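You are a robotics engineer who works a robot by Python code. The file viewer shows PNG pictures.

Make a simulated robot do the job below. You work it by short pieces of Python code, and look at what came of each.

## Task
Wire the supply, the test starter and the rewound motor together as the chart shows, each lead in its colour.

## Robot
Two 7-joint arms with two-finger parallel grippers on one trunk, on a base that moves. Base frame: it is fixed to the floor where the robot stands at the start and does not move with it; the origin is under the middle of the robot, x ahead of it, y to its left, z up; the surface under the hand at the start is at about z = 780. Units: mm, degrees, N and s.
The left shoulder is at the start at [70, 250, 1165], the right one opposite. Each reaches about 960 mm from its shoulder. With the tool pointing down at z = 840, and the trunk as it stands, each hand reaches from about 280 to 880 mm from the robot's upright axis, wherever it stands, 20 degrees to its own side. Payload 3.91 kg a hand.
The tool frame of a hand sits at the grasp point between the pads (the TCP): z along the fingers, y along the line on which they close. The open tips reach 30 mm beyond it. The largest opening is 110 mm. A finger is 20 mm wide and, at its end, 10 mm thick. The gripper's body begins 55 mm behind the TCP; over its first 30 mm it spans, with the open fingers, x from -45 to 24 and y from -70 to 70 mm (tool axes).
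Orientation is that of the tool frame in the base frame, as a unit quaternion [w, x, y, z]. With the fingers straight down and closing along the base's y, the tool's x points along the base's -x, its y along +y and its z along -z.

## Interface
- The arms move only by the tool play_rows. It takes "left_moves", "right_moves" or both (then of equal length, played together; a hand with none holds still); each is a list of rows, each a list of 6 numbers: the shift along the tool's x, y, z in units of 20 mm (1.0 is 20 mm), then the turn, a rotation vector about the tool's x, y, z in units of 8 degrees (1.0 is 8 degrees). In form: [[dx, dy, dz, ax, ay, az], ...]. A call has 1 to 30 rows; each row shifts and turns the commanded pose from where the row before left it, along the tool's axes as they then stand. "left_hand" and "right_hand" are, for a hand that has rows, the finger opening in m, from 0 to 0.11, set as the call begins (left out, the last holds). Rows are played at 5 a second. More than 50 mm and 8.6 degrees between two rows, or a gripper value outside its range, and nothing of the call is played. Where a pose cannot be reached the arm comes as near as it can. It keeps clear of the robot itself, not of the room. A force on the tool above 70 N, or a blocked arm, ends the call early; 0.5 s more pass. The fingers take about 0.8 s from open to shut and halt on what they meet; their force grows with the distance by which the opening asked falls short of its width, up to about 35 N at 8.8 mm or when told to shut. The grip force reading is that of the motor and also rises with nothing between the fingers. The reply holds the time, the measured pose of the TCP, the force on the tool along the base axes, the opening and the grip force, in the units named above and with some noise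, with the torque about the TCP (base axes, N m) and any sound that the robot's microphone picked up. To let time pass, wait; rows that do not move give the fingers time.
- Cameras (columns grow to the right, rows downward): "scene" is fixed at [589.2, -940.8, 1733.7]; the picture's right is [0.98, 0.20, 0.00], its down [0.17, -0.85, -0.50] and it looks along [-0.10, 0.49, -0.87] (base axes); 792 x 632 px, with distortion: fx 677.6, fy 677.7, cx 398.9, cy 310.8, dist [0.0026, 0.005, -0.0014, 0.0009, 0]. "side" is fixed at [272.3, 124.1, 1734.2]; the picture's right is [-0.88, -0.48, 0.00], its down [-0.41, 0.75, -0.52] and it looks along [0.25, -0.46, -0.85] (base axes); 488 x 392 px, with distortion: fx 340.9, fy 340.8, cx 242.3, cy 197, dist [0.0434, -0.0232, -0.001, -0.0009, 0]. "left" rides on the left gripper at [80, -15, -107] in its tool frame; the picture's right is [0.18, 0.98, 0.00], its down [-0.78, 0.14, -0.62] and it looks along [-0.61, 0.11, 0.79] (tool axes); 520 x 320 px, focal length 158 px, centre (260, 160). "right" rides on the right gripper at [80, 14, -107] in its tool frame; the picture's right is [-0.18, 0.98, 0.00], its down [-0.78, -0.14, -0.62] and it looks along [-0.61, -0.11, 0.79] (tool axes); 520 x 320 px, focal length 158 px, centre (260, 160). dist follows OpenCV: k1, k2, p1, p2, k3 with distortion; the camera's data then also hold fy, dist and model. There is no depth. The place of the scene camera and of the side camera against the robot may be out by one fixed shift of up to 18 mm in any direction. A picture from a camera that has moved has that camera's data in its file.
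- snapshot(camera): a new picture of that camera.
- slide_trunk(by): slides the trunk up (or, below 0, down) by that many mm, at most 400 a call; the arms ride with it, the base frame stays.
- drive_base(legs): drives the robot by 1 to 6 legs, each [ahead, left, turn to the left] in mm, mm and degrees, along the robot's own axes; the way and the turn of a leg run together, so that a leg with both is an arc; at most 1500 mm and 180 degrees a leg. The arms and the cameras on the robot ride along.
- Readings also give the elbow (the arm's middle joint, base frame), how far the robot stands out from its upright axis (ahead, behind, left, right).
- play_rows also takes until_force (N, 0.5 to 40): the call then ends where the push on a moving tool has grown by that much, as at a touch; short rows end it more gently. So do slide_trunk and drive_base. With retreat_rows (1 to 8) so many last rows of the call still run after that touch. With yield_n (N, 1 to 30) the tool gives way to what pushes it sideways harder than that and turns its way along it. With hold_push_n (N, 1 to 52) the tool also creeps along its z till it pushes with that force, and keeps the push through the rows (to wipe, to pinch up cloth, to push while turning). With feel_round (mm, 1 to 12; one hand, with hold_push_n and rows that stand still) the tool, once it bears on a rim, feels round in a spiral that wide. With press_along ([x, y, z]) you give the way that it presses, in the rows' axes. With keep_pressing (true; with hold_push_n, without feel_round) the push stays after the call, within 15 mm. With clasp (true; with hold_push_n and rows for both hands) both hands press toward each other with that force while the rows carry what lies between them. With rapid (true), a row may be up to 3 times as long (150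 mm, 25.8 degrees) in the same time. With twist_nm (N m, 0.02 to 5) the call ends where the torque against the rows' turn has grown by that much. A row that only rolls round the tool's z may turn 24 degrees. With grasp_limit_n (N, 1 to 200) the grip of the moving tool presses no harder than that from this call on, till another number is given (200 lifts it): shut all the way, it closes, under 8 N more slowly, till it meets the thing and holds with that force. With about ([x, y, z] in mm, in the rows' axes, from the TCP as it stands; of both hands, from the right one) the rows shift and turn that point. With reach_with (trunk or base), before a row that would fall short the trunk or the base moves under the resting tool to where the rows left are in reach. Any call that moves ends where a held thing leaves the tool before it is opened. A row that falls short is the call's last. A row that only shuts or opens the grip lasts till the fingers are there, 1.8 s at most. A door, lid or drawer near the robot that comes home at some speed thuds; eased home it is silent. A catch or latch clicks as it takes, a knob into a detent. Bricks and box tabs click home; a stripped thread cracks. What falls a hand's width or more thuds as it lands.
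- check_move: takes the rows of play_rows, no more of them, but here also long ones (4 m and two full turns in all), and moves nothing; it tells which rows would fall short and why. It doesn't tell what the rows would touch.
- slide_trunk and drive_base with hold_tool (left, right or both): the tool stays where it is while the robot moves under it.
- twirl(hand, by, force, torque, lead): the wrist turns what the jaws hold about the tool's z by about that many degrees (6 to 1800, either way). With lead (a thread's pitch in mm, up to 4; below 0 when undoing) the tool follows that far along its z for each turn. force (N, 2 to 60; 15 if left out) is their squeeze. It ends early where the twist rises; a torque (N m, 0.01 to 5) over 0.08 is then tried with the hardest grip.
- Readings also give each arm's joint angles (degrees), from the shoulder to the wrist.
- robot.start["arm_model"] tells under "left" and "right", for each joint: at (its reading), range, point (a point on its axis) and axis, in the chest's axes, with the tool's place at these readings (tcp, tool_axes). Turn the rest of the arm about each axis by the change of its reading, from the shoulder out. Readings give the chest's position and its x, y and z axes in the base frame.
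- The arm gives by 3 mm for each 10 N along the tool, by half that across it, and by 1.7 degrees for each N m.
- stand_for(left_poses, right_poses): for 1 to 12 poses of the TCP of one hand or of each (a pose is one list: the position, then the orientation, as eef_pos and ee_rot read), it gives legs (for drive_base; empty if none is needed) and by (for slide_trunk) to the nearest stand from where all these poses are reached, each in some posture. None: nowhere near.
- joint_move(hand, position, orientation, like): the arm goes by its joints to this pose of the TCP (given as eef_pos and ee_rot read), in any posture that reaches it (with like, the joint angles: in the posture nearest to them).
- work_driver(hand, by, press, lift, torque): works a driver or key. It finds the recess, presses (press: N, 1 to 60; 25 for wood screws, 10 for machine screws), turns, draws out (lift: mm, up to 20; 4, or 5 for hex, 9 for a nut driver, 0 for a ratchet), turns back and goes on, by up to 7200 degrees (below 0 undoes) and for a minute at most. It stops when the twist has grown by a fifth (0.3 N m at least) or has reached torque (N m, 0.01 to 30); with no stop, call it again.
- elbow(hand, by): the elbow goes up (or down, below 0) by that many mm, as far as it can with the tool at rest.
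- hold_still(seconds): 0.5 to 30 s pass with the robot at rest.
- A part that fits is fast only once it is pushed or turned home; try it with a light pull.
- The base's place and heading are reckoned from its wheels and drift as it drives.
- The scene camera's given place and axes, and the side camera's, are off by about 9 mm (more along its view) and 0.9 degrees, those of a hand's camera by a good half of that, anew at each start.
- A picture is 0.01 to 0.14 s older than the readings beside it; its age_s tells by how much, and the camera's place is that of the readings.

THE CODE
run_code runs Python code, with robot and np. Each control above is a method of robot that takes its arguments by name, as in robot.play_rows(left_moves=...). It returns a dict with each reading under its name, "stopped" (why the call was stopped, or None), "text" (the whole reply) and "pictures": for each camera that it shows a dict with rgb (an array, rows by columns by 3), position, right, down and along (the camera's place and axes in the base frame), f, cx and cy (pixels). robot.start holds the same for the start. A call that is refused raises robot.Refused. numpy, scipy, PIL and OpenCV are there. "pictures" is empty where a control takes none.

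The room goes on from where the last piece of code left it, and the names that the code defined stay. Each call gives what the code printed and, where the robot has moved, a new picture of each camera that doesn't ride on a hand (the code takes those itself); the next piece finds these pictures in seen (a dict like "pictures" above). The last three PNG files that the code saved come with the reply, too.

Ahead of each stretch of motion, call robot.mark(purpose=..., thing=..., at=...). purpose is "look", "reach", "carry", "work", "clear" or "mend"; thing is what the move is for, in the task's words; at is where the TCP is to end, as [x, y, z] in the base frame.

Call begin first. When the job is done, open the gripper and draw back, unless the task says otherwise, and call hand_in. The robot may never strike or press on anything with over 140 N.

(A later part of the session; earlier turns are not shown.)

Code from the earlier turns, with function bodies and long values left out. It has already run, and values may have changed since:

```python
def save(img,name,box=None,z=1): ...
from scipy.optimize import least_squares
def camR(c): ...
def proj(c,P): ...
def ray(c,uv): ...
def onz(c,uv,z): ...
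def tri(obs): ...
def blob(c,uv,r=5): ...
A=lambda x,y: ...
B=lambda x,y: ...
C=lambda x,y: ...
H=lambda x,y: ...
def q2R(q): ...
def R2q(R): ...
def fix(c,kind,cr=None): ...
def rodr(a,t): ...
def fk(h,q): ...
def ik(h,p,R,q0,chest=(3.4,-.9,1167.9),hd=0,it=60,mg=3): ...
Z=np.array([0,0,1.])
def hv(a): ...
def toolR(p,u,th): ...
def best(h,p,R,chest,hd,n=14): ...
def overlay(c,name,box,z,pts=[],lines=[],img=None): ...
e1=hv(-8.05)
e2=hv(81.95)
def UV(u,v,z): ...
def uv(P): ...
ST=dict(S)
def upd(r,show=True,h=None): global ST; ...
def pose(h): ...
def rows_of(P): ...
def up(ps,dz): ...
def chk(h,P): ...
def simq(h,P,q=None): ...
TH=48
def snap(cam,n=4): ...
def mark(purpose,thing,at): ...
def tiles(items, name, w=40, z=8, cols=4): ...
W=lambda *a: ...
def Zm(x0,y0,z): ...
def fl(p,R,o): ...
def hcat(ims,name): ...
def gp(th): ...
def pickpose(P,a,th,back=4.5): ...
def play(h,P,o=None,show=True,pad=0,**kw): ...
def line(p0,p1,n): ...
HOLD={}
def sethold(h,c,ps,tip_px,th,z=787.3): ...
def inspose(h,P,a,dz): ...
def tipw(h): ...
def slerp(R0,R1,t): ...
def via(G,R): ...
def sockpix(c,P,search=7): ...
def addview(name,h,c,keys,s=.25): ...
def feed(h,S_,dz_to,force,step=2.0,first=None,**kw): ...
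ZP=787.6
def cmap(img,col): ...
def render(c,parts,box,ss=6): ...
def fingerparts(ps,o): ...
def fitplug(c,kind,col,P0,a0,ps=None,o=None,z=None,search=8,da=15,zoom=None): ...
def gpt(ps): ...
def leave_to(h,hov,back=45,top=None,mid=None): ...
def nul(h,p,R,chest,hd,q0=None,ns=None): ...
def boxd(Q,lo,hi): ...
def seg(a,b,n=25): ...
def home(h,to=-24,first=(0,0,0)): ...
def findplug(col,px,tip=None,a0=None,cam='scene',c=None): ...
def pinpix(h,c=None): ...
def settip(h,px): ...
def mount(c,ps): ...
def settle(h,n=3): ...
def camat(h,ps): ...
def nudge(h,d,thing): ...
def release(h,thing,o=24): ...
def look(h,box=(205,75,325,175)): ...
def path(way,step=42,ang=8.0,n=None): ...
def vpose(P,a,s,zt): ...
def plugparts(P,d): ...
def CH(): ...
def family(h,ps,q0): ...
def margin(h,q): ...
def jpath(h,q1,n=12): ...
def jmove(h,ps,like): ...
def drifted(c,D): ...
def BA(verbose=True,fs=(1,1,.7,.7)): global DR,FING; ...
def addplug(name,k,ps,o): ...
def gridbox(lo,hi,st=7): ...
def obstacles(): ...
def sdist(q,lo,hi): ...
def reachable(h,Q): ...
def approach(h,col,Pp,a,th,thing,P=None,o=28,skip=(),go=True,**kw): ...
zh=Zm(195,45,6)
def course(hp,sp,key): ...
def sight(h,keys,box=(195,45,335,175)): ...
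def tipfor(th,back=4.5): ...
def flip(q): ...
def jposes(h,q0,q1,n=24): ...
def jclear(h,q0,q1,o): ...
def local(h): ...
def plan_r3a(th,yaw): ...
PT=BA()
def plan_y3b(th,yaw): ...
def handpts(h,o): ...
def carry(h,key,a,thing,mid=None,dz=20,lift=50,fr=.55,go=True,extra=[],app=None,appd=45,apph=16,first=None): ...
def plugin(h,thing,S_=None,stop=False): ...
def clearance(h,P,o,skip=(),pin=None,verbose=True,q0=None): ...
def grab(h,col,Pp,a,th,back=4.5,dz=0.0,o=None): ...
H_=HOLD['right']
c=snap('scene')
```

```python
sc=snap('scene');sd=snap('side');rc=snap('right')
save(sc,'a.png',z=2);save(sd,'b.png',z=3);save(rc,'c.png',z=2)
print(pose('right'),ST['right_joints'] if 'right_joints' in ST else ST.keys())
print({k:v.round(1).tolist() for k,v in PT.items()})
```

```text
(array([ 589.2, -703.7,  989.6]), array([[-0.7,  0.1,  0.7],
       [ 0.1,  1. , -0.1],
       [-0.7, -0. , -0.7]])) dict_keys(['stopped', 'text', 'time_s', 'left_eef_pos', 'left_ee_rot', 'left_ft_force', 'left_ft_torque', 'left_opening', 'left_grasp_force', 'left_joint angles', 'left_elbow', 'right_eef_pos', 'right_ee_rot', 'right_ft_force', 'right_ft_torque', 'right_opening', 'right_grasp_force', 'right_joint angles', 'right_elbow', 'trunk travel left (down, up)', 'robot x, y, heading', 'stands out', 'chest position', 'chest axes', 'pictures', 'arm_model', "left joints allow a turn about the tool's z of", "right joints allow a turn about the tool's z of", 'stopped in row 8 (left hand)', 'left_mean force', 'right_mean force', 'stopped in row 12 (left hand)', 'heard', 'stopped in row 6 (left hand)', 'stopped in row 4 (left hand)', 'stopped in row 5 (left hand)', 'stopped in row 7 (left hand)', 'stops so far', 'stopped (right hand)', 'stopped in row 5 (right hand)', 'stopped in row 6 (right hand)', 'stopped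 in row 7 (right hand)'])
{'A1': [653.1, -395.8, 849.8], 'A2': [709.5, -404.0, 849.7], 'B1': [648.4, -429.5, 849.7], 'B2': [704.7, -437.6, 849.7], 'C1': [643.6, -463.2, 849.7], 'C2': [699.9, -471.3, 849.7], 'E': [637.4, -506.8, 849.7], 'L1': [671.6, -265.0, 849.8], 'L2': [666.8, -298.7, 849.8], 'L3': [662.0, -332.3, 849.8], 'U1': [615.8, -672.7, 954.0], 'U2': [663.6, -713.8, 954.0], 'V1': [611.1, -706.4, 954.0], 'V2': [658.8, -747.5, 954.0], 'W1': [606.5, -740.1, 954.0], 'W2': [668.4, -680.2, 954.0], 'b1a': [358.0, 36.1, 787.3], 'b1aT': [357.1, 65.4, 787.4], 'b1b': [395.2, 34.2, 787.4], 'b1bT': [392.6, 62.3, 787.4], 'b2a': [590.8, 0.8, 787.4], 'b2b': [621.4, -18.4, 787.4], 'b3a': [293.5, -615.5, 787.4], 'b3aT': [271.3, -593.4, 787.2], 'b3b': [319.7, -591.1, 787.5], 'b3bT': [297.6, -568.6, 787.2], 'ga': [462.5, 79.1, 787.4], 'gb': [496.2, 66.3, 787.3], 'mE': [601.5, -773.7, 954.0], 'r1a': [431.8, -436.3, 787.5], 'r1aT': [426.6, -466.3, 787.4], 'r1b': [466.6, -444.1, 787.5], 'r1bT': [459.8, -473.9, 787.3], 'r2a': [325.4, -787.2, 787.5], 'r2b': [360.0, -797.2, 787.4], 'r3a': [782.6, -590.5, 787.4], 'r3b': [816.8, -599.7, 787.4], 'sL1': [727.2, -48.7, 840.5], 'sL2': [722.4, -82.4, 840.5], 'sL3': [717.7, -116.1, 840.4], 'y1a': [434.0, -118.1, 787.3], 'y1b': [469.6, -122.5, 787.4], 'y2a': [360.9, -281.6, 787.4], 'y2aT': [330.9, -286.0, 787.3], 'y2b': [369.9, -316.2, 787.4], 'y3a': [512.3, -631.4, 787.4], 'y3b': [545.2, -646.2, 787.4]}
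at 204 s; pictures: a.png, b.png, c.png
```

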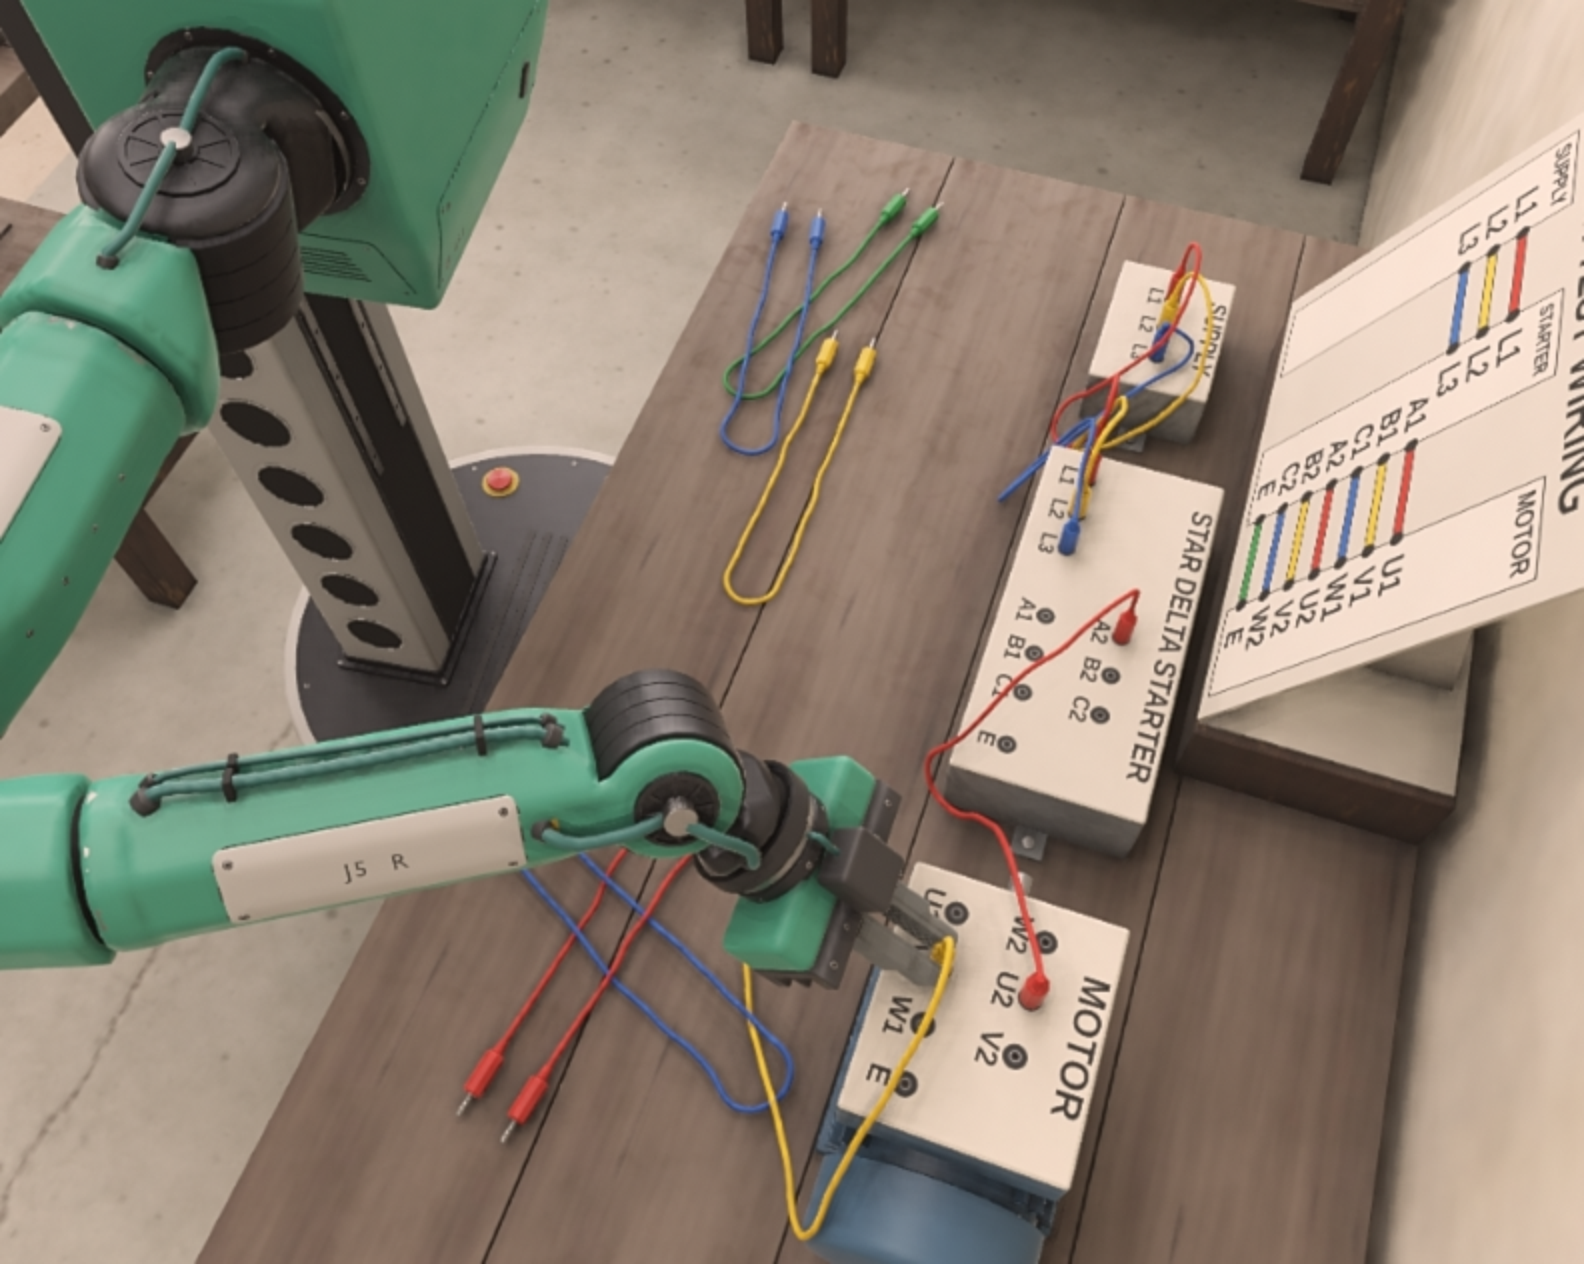

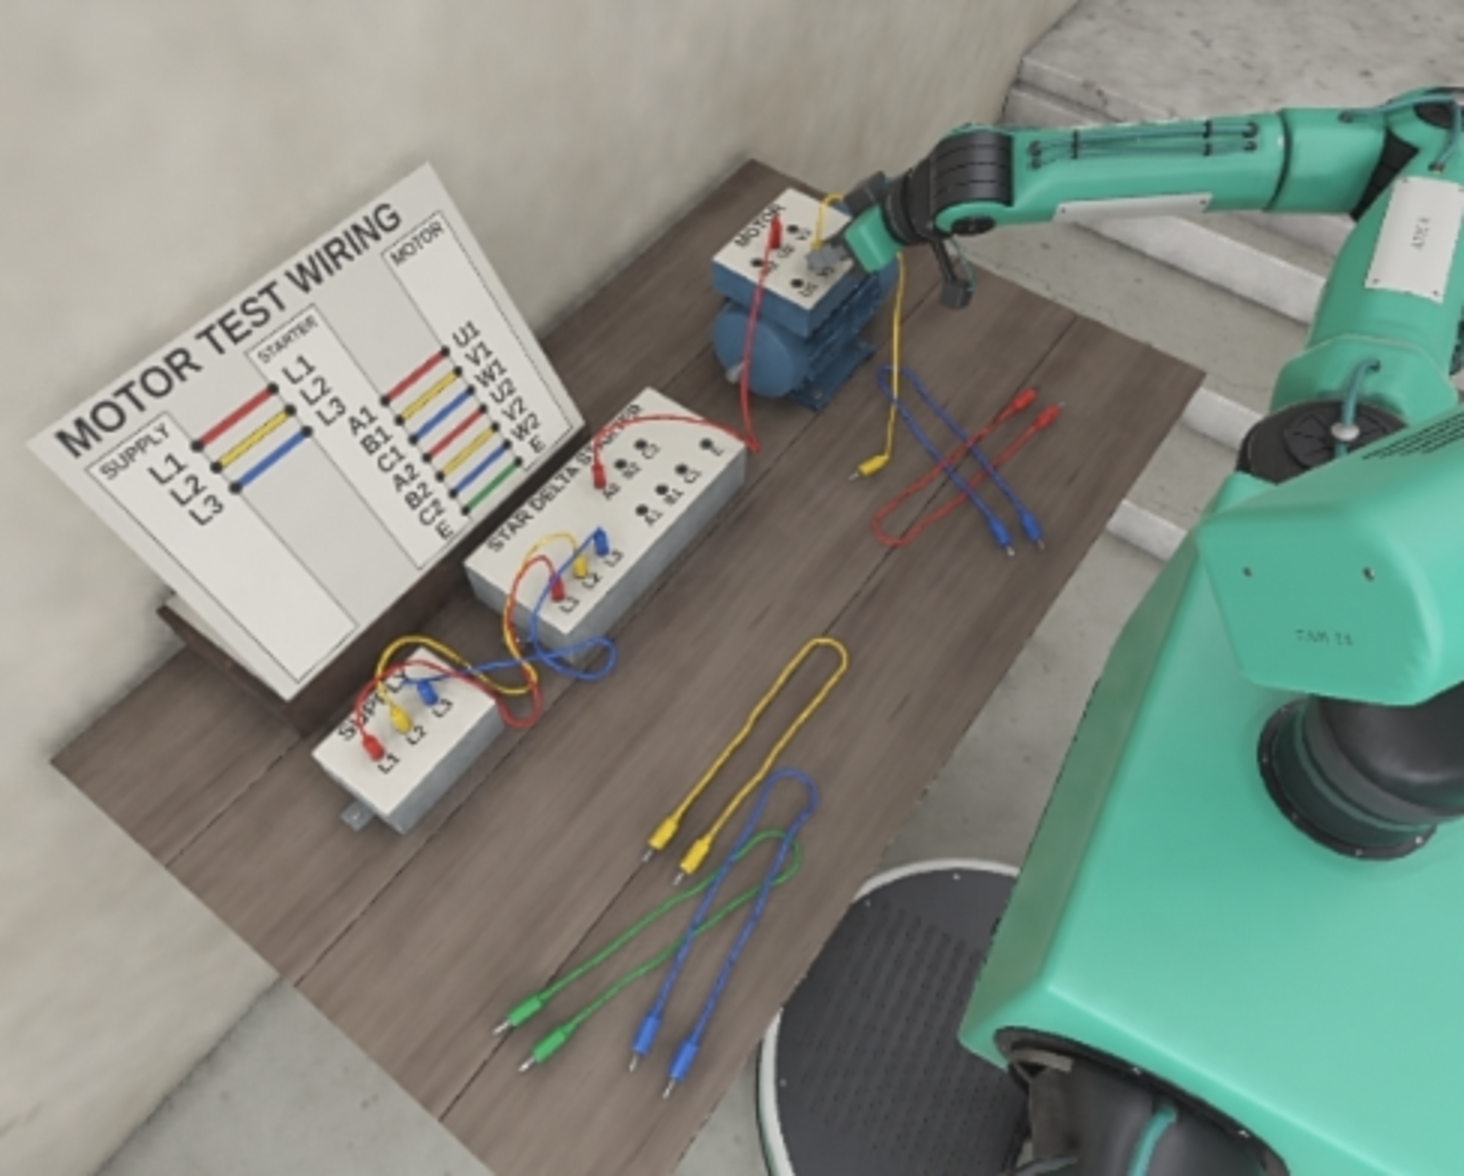

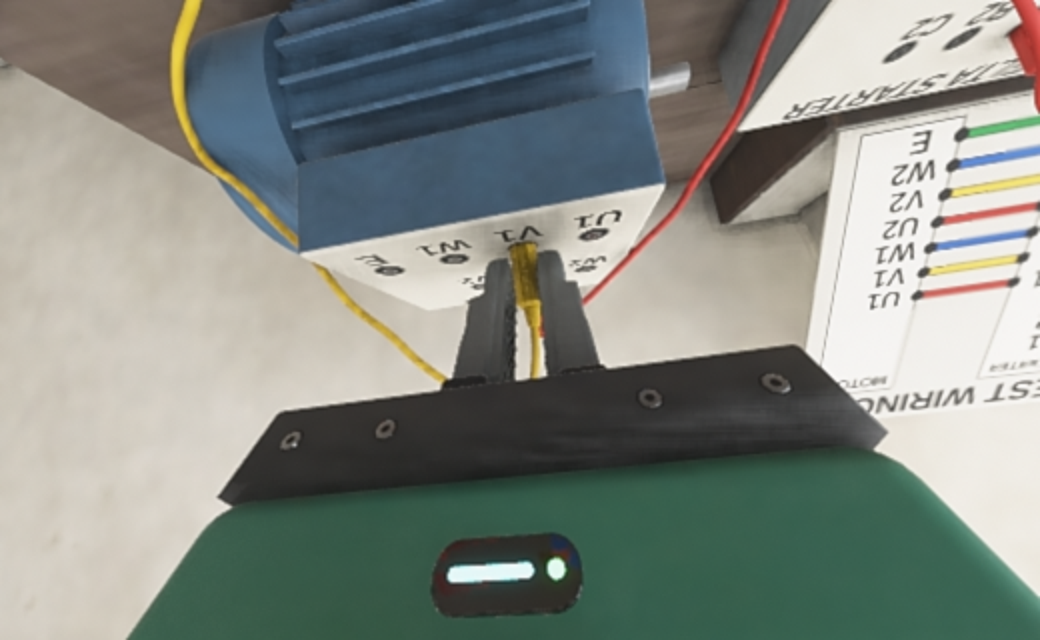

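```python
Pp,ap,im=findplug('y',(291,155),tip=(283,159.5),cam='side',c=sd)
hcat([im,overlay(fix(sd,'side'),None,(260,90,370,200),7)],'a.png')
hcat([overlay(fix(sc,'scene'),None,(220,400,460,632),5)],'b.png')
```

```text
side y plug [ 479.1 -617.2  787.6] dir 67.2 fill 0.89
at 204 s; pictures: a.png, b.png
```

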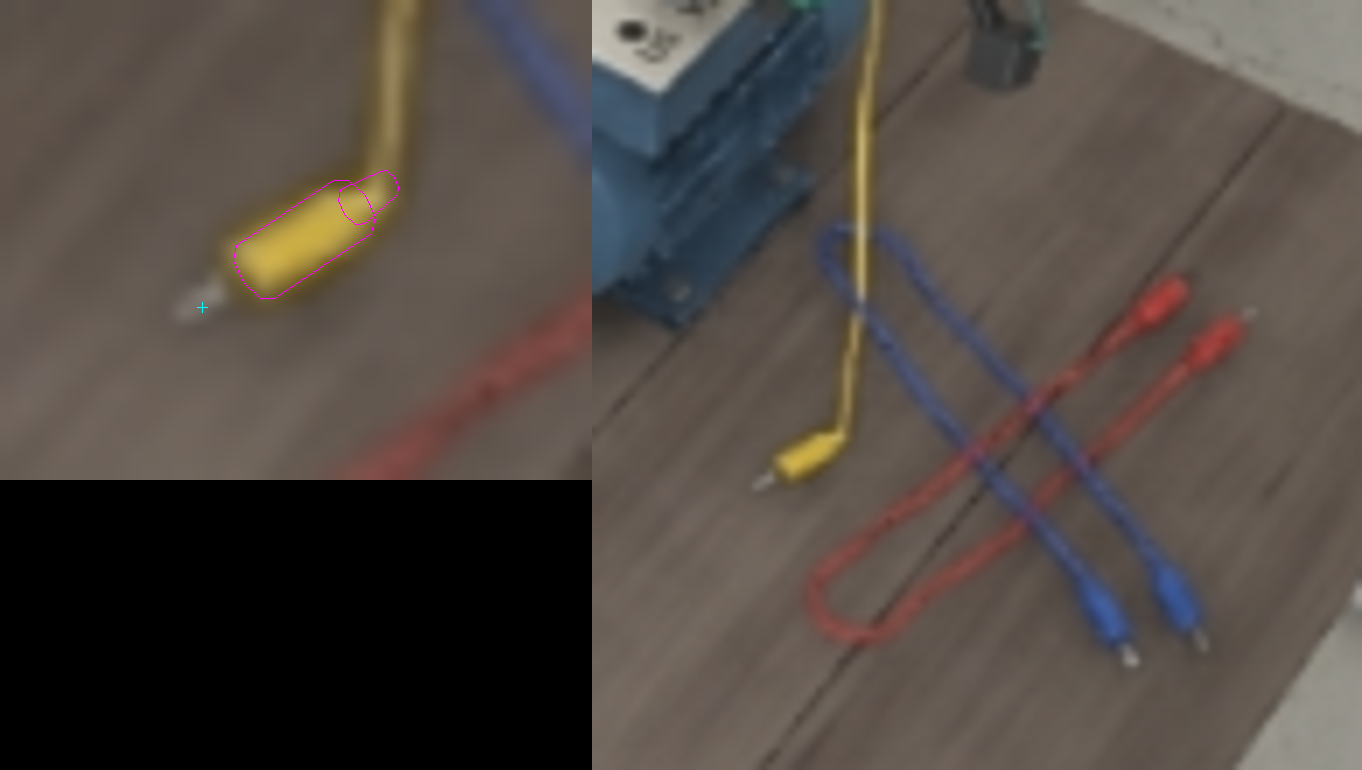

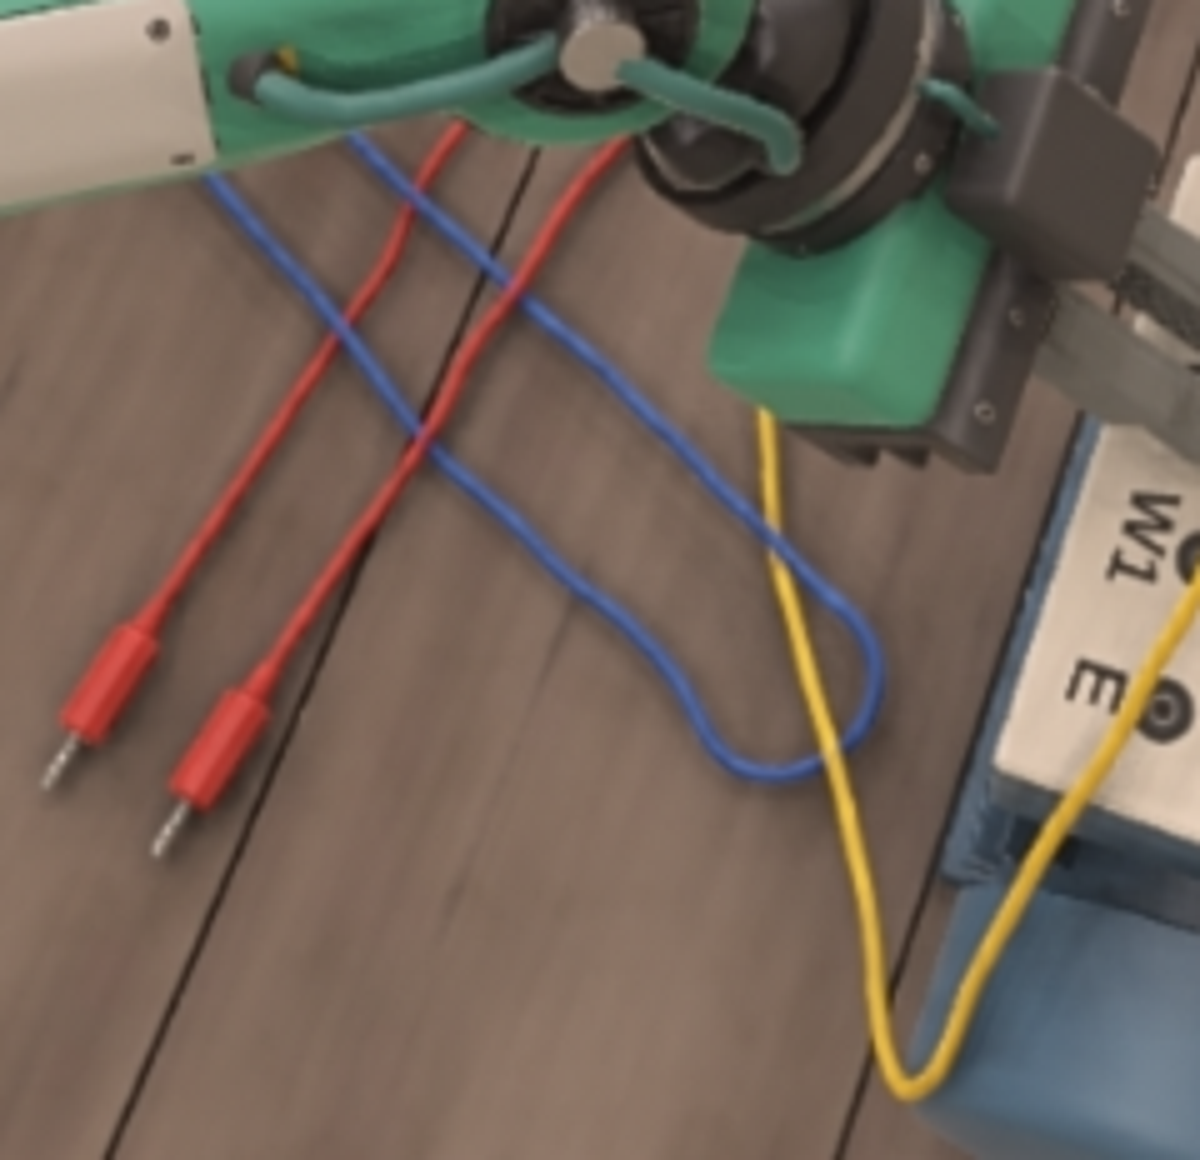

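```python
from scipy.ndimage import distance_transform_edt, map_coordinates
def resamp(L,n):
    L=np.array(L,float);s=np.r_[0,np.cumsum(np.linalg.norm(np.diff(L,axis=0),axis=1))];t=np.linspace(0,s[-1],n)
    return np.c_[tuple(np.interp(t,s,L[:,i]) for i in range(L.shape[1]))]
def cable3d(views,init,n=24,length=None,ends=None):
    """views: [(cam, polyline px)], each polyline is a seen part of the cable; fit a smooth 3D chain"""
    X0=resamp(init,n);V=[(c,resamp(L,max(4,int(len(L)*3)))) for c,L in views]
    def res(x):
        X=x.reshape(n,3);r=[];D=resamp(X,n*8)
        for c,L in V:
            U=proj(c,D);d=np.linalg.norm(L[:,None]-U[None],axis=2);j=d.argmin(1)
            j0=np.clip(j-1,0,len(U)-2);j1=np.clip(j+1,1,len(U)-1);t=U[j1]-U[j0];t/=np.linalg.norm(t,axis=1)[:,None]+1e-9
            e=L-U[j];r+= [e[:,0]*t[:,1]-e[:,1]*t[:,0],.15*(e*t).sum(1)]
        l=np.linalg.norm(np.diff(X,axis=0),axis=1)
        r+=[.3*(l-(length/(n-1) if length else l.mean())),.12*np.diff(X,2,axis=0).ravel(),(X[0]-X0[0]),(X[-1]-X0[-1]),np.minimum(0,X[:,2]-783)]
        return np.concatenate(r)
    f=least_squares(res,X0.ravel(),max_nfev=60);X=f.x.reshape(n,3);print('cost %.1f length %.0f'%(f.cost,np.linalg.norm(np.diff(X,axis=0),axis=1).sum()));return X
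sf,df,rf=fix(sc,'scene'),fix(sd,'side'),fix(rc,'right')
Yc=cable3d([(sf,np.array([(948,945),(925,1025),(870,1130),(825,1215),(805,1238),(790,1190),(775,1100),(748,1000),(746,965)])/2),(df,np.array([(820,235),(822,205),(835,198)])/3),(df,np.array([(900,260),(895,370),(890,455)])/3),(rf,np.array([(445,382),(370,320),(320,270),(250,195),(200,155),(178,90),(190,0)])/2)],
  [PT['V1']+Z*42,PT['V1']+[0,-20,80],[570,-800,990],[540,-850,930],[520,-780,830],Pp-hv(ap)*26])
print(Yc.round())
Rc=cable3d([(sf,np.array([(1135,595),(1090,620),(1030,665),(970,725),(930,760),(935,800),(990,822),(1015,880),(1040,970)])/2),(df,np.array([(598,450),(605,430),(640,417),(700,425),(755,448),(745,420),(750,340),(765,260),(775,222)])/3)],
  [PT['A2']+Z*42,[670,-450,920],[600,-520,870],[610,-580,900],[650,-670,980],PT['U2']+Z*42]);print(Rc.round())
def cabclear(h,P,o,C,parts=None):
    HP=handpts(h,o);C=resamp(C,120);out={}
    for i,(p,R) in enumerate(P):
        for k,Q in HP.items():
            d=np.linalg.norm((Q@R.T+p)[:,None]-C[None],axis=2).min()
            if d<out.get(k,(1e9,))[0]:out[k]=(round(d),i)
    return out
g=pickpose(Pp,ap,TH);hov=up(g,28)
for back,mid in[(45,None),(55,(520,-640,985)),(55,(520,-610,960))]:
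    P=leave_to('right',hov,back=back,mid=mid);print(len(P));clearance('right',P+[g],26,('V1',));print(cabclear('right',P,26,Yc[3:-3]),cabclear('right',P,26,Rc))
print([ (p+R@[80,14,-107]).round().tolist() for p,R in P[::3]])
```

```text
cost 16.2 length 499
[[ 611. -706.  996.]
 [ 612. -716. 1015.]
 [ 609. -734. 1021.]
 [ 607. -753. 1013.]
 [ 602. -767.  997.]
 [ 596. -781.  981.]
 [ 591. -794.  964.]
 [ 585. -807.  947.]
 [ 580. -819.  929.]
 [ 575. -831.  911.]
 [ 568. -845.  897.]
 [ 562. -853.  879.]
 [ 555. -851.  859.]
 [ 551. -839.  842.]
 [ 544. -822.  833.]
 [ 537. -801.  828.]
 [ 528. -780.  826.]
 [ 519. -760.  822.]
 [ 509. -741.  817.]
 [ 499. -722.  811.]
 [ 491. -702.  805.]
 [ 485. -682.  799.]
 [ 476. -662.  794.]
 [ 469. -641.  788.]]
cost 19.6 length 485
[[ 710. -404.  892.]
 [ 707. -416.  910.]
 [ 697. -425.  926.]
 [ 683. -439.  931.]
 [ 669. -453.  928.]
 [ 654. -466.  919.]
 [ 640. -478.  909.]
 [ 629. -491.  896.]
 [ 617. -502.  882.]
 [ 605. -513.  868.]
 [ 591. -524.  857.]
 [ 588. -541.  851.]
 [ 597. -558.  847.]
 [ 615. -567.  857.]
 [ 623. -576.  875.]
 [ 629. -586.  894.]
 [ 633. -599.  911.]
 [ 637. -613.  927.]
 [ 641. -628.  941.]
 [ 645. -643.  955.]
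 [ 650. -660.  967.]
 [ 654. -677.  977.]
 [ 659. -695.  987.]
 [ 664. -714.  996.]]
22
clear tips/bench 1@22; tips/motor 7@0; fingers/bench 15@22; body/bench 27@22; fingers/motor 22@0 | elbow z min 1157 margin 19 min |j6| 40 end [66, 91, -103, 104, 145, -40, 81]
{'tips': (32, 2), 'fingers': (26, 1), 'body': (42, 21), 'camera': (132, 19)} {'tips': (35, 0), 'fingers': (49, 0), 'body': (103, 0), 'camera': (139, 21)}
22
clear tips/bench 1@22; tips/motor 7@0; fingers/bench 15@22; body/bench 27@22; fingers/motor 22@0 | elbow z min 1157 margin 17 min |j6| 40 end [66, 91, -103, 104, 145, -40, 81]
{'tips': (31, 2), 'fingers': (25, 1), 'body': (42, 21), 'camera': (132, 21)} {'tips': (35, 0), 'fingers': (49, 0), 'body': (103, 0), 'camera': (139, 21)}
22
clear tips/bench 1@22; tips/motor 7@0; fingers/bench 15@22; body/bench 27@22; fingers/motor 22@0 | elbow z min 1157 margin 16 min |j6| 40 end [65, 91, -102, 104, 145, -40, 81]
{'tips': (31, 2), 'fingers': (25, 1), 'body': (42, 21), 'camera': (132, 21)} {'tips': (35, 0), 'fingers': (49, 0), 'body': (103, 0), 'camera': (139, 21)}
[[461.0, -672.0, 1013.0], [411.0, -651.0, 1063.0], [415.0, -594.0, 1082.0], [436.0, -565.0, 1097.0], [456.0, -571.0, 1095.0], [468.0, -604.0, 1057.0], [474.0, -647.0, 995.0], [474.0, -665.0, 968.0]]
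at 204 s; pictures: none, as the robot has not moved
```

```python
release('right','yellow plug in motor V1',24)
Ph,ah=approach('right','y',Pp,ap,TH,'second plug of the yellow lead',o=26,skip=('V1',),back=50,mid=(520,-640,965))
```

```text
open 24.2 [-0.1, 0.7, -0.6] None
clear tips/bench 1@22; tips/motor 8@0; fingers/bench 15@22; body/bench 27@22; fingers/motor 23@0 | elbow z min 1157 margin 18 min |j6| 40 end [66, 91, -103, 104, 145, -40, 81]
21 rows
right t 208.9 p [470.3, -638.0, 836.3] F [0.6, 0.6, -0.3] open 26.3 grip 0.0 q [62, 94, -96, 106, 144, -41, 84]
{"right joints allow a turn about the tool's z of": [80.0, -260.0], 'stops so far': '1, the hardest at 85 N'}
right y plug [ 479.4 -615.7  787.6] dir 64.5 fill 0.94
hand minus scene [0.3 1.5 0. ] -2.699922334538968 drift [1.1 0.9 0.1] aim err [ 0.1 -1.4 -1. ]
at 209 s; pictures: scene, side, a.png, b.png
```

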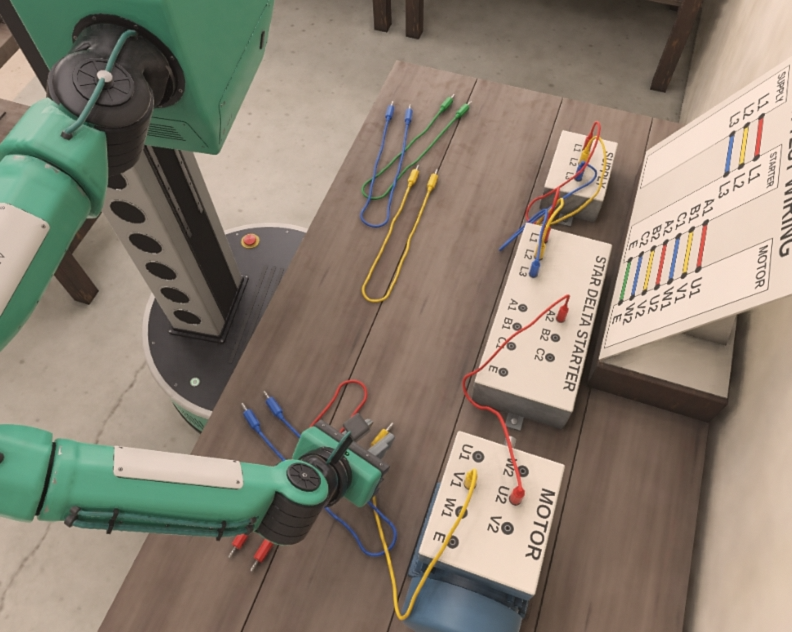

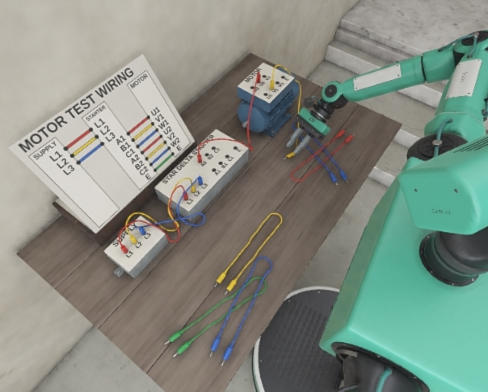

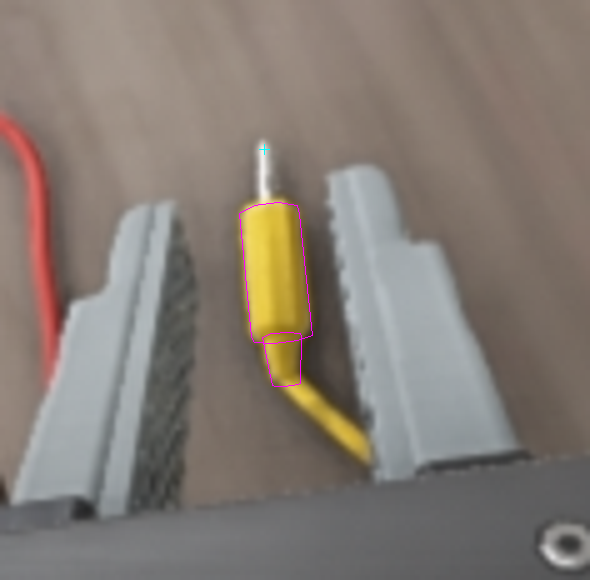

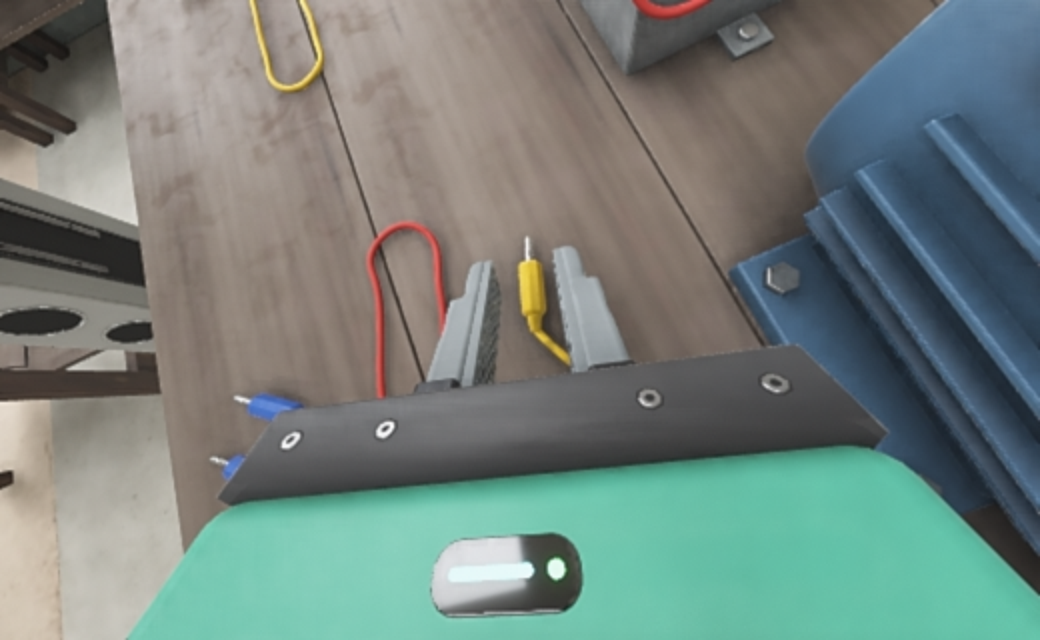

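```python
print(grab('right','y',Ph,ah,TH,back=4.5,dz=-0.2))
for a in (172,180,186):
    carry('right','B1',a,'yellow lead to starter B1',go=False)
    e=inspose('right',PT['B1'],a,-15.5);print(a,cabclear('right',[up(e,35),up(e,15),e],12,Rc))
print(np.linalg.norm(resamp(Rc,200)[:,:2]-PT['B1'][:2],axis=1).min())
```

```text
F [-0.1, -0.1, -0.7]
open 12.0 F [0.11, -0.11, 0.05] aim err [1.6 0.7 1. ] z [-0.2 -0.   1. ]
right y plug [ 481.  -614.7  788.3] dir 63.6 fill 0.95
tip in tool [18.   0.3 52.7] dir off -0.8970753757211867
True
clear plug/bench 7@0; fingers/bench 16@0; tips/bench 15@1; plug/starter 20@21; body/bench 28@0 | elbow z min 1105 margin 11 min |j6| 37 end [76, 55, -91, 124, 34, -77, 85]
21 rows
172 {'tips': (23, 0), 'fingers': (22, 0), 'body': (51, 2), 'camera': (135, 2)}
clear plug/bench 7@0; fingers/bench 16@0; tips/bench 15@1; plug/starter 20@21; body/bench 28@0 | elbow z min 1105 margin 11 min |j6| 37 end [74, 58, -89, 124, 35, -70, 76]
21 rows
180 {'tips': (22, 0), 'fingers': (18, 0), 'body': (46, 2), 'camera': (125, 2)}
clear plug/bench 7@0; fingers/bench 16@0; tips/bench 15@1; plug/starter 20@22; body/bench 28@0 | elbow z min 1105 margin 11 min |j6| 37 end [73, 60, -88, 124, 37, -64, 69]
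22 rows
186 {'tips': (21, 0), 'fingers': (16, 0), 'body': (42, 2), 'camera': (117, 2)}
30.957045569388765
at 211 s; pictures: scene, side, c.png
```

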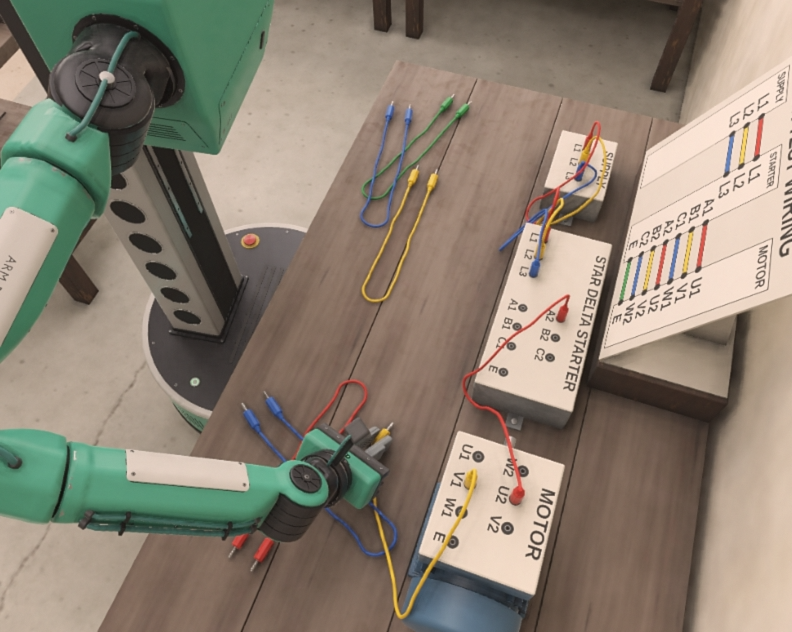

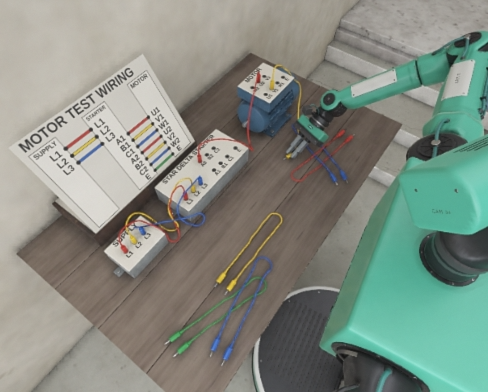

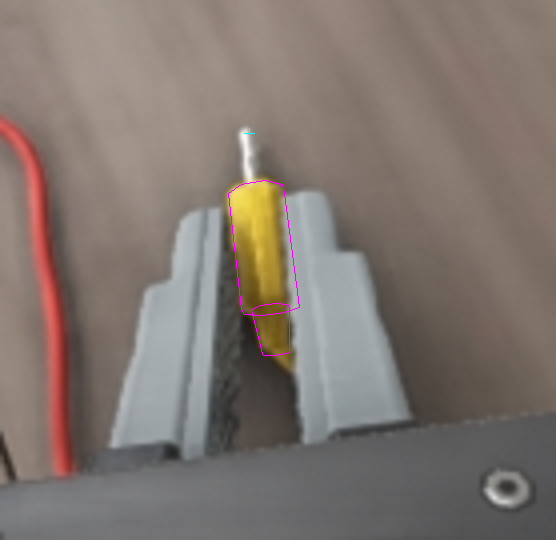

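```python
if carry('right','B1',174,'yellow lead to starter B1',mid=(535,-495,905),fr=.6):
    sight('right',['A1','B1','C1','E','B2','C2'])
```

```text
clear plug/bench 7@0; fingers/bench 16@0; tips/bench 15@1; plug/starter 20@21; body/bench 28@0 | elbow z min 1106 margin 9 min |j6| 37 end [75, 56, -91, 124, 34, -75, 83]
21 rows
right t 215.8 p [625.0, -433.0, 918.3] F [-3.7, -12.6, -0.2] open 11.1 grip 34.8 q [80, 56, -97, 125, 34, -75, 86]
{"right joints allow a turn about the tool's z of": [170.0, -280.0], 'stops so far': '1, the hardest at 85 N'}
A1 shift [0.3 0.9] contrast 141 r 6.8 sd 0.11
B1 shift [0.1 0.9] contrast 135 r 6.9 sd 0.10
C1 shift [-0.1  1. ] contrast 127 r 6.9 sd 0.11
E shift [-0.4  1.1] contrast 121 r 6.8 sd 0.15
B2 shift [-0.1  0.7] contrast 60 r 6.8 sd 0.32
C2 shift [-0.2  0.9] contrast 90 r 6.7 sd 0.16
pin px [260.6 110.3] tip in tool [17.1  1.  51.7] cost 20.1
tip-socket [-2.3 -4.4 19.8] drift [-0.7  2.4  2.3]
at 218 s; pictures: scene, side, a.png, b.png
```

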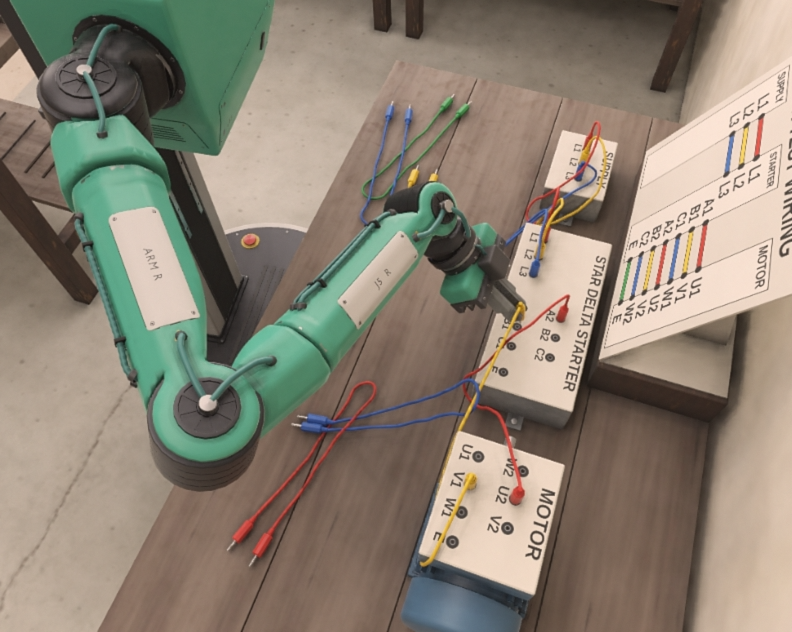

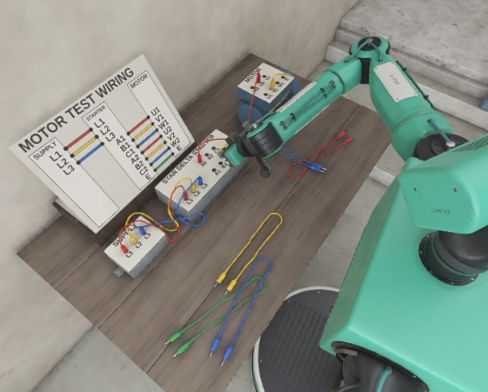

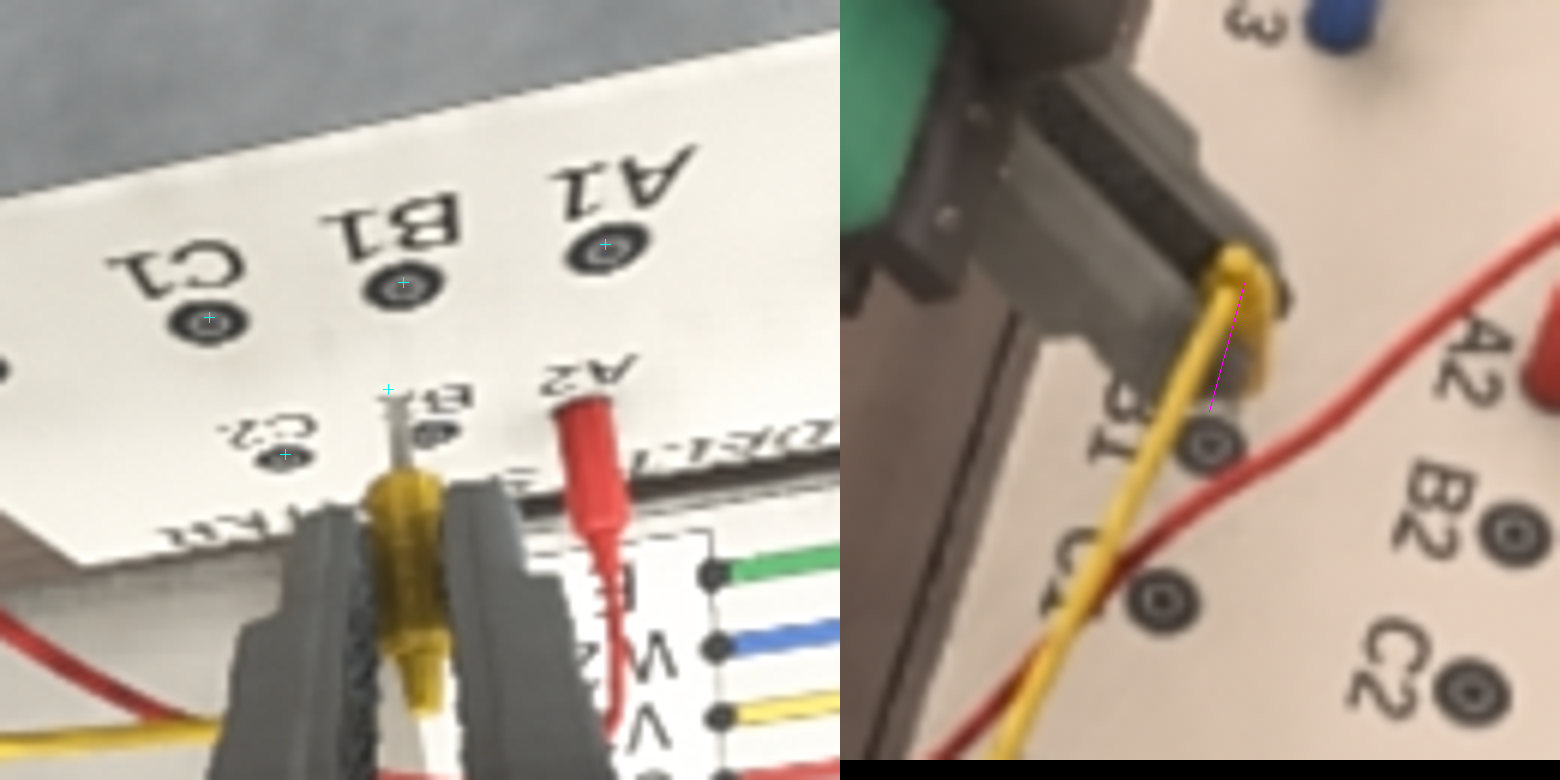

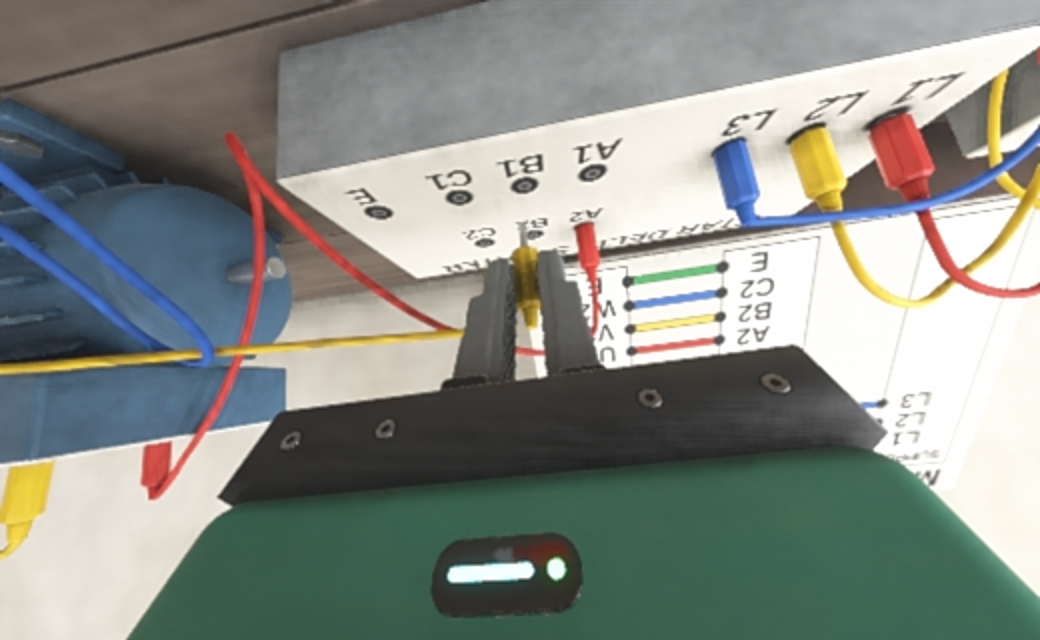

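```python
sc=snap('scene');sd=snap('side');rc=snap('right');sf,df,rf=fix(sc,'scene'),fix(sd,'side'),fix(rc,'right')
overlay(sf,'a.png',(380,280,580,600),4.5);overlay(df,'b.png',(200,50,350,190),8);overlay(sf,'c.png',(270,360,400,470),9)
```

```text
at 220 s; pictures: a.png, b.png, c.png
```

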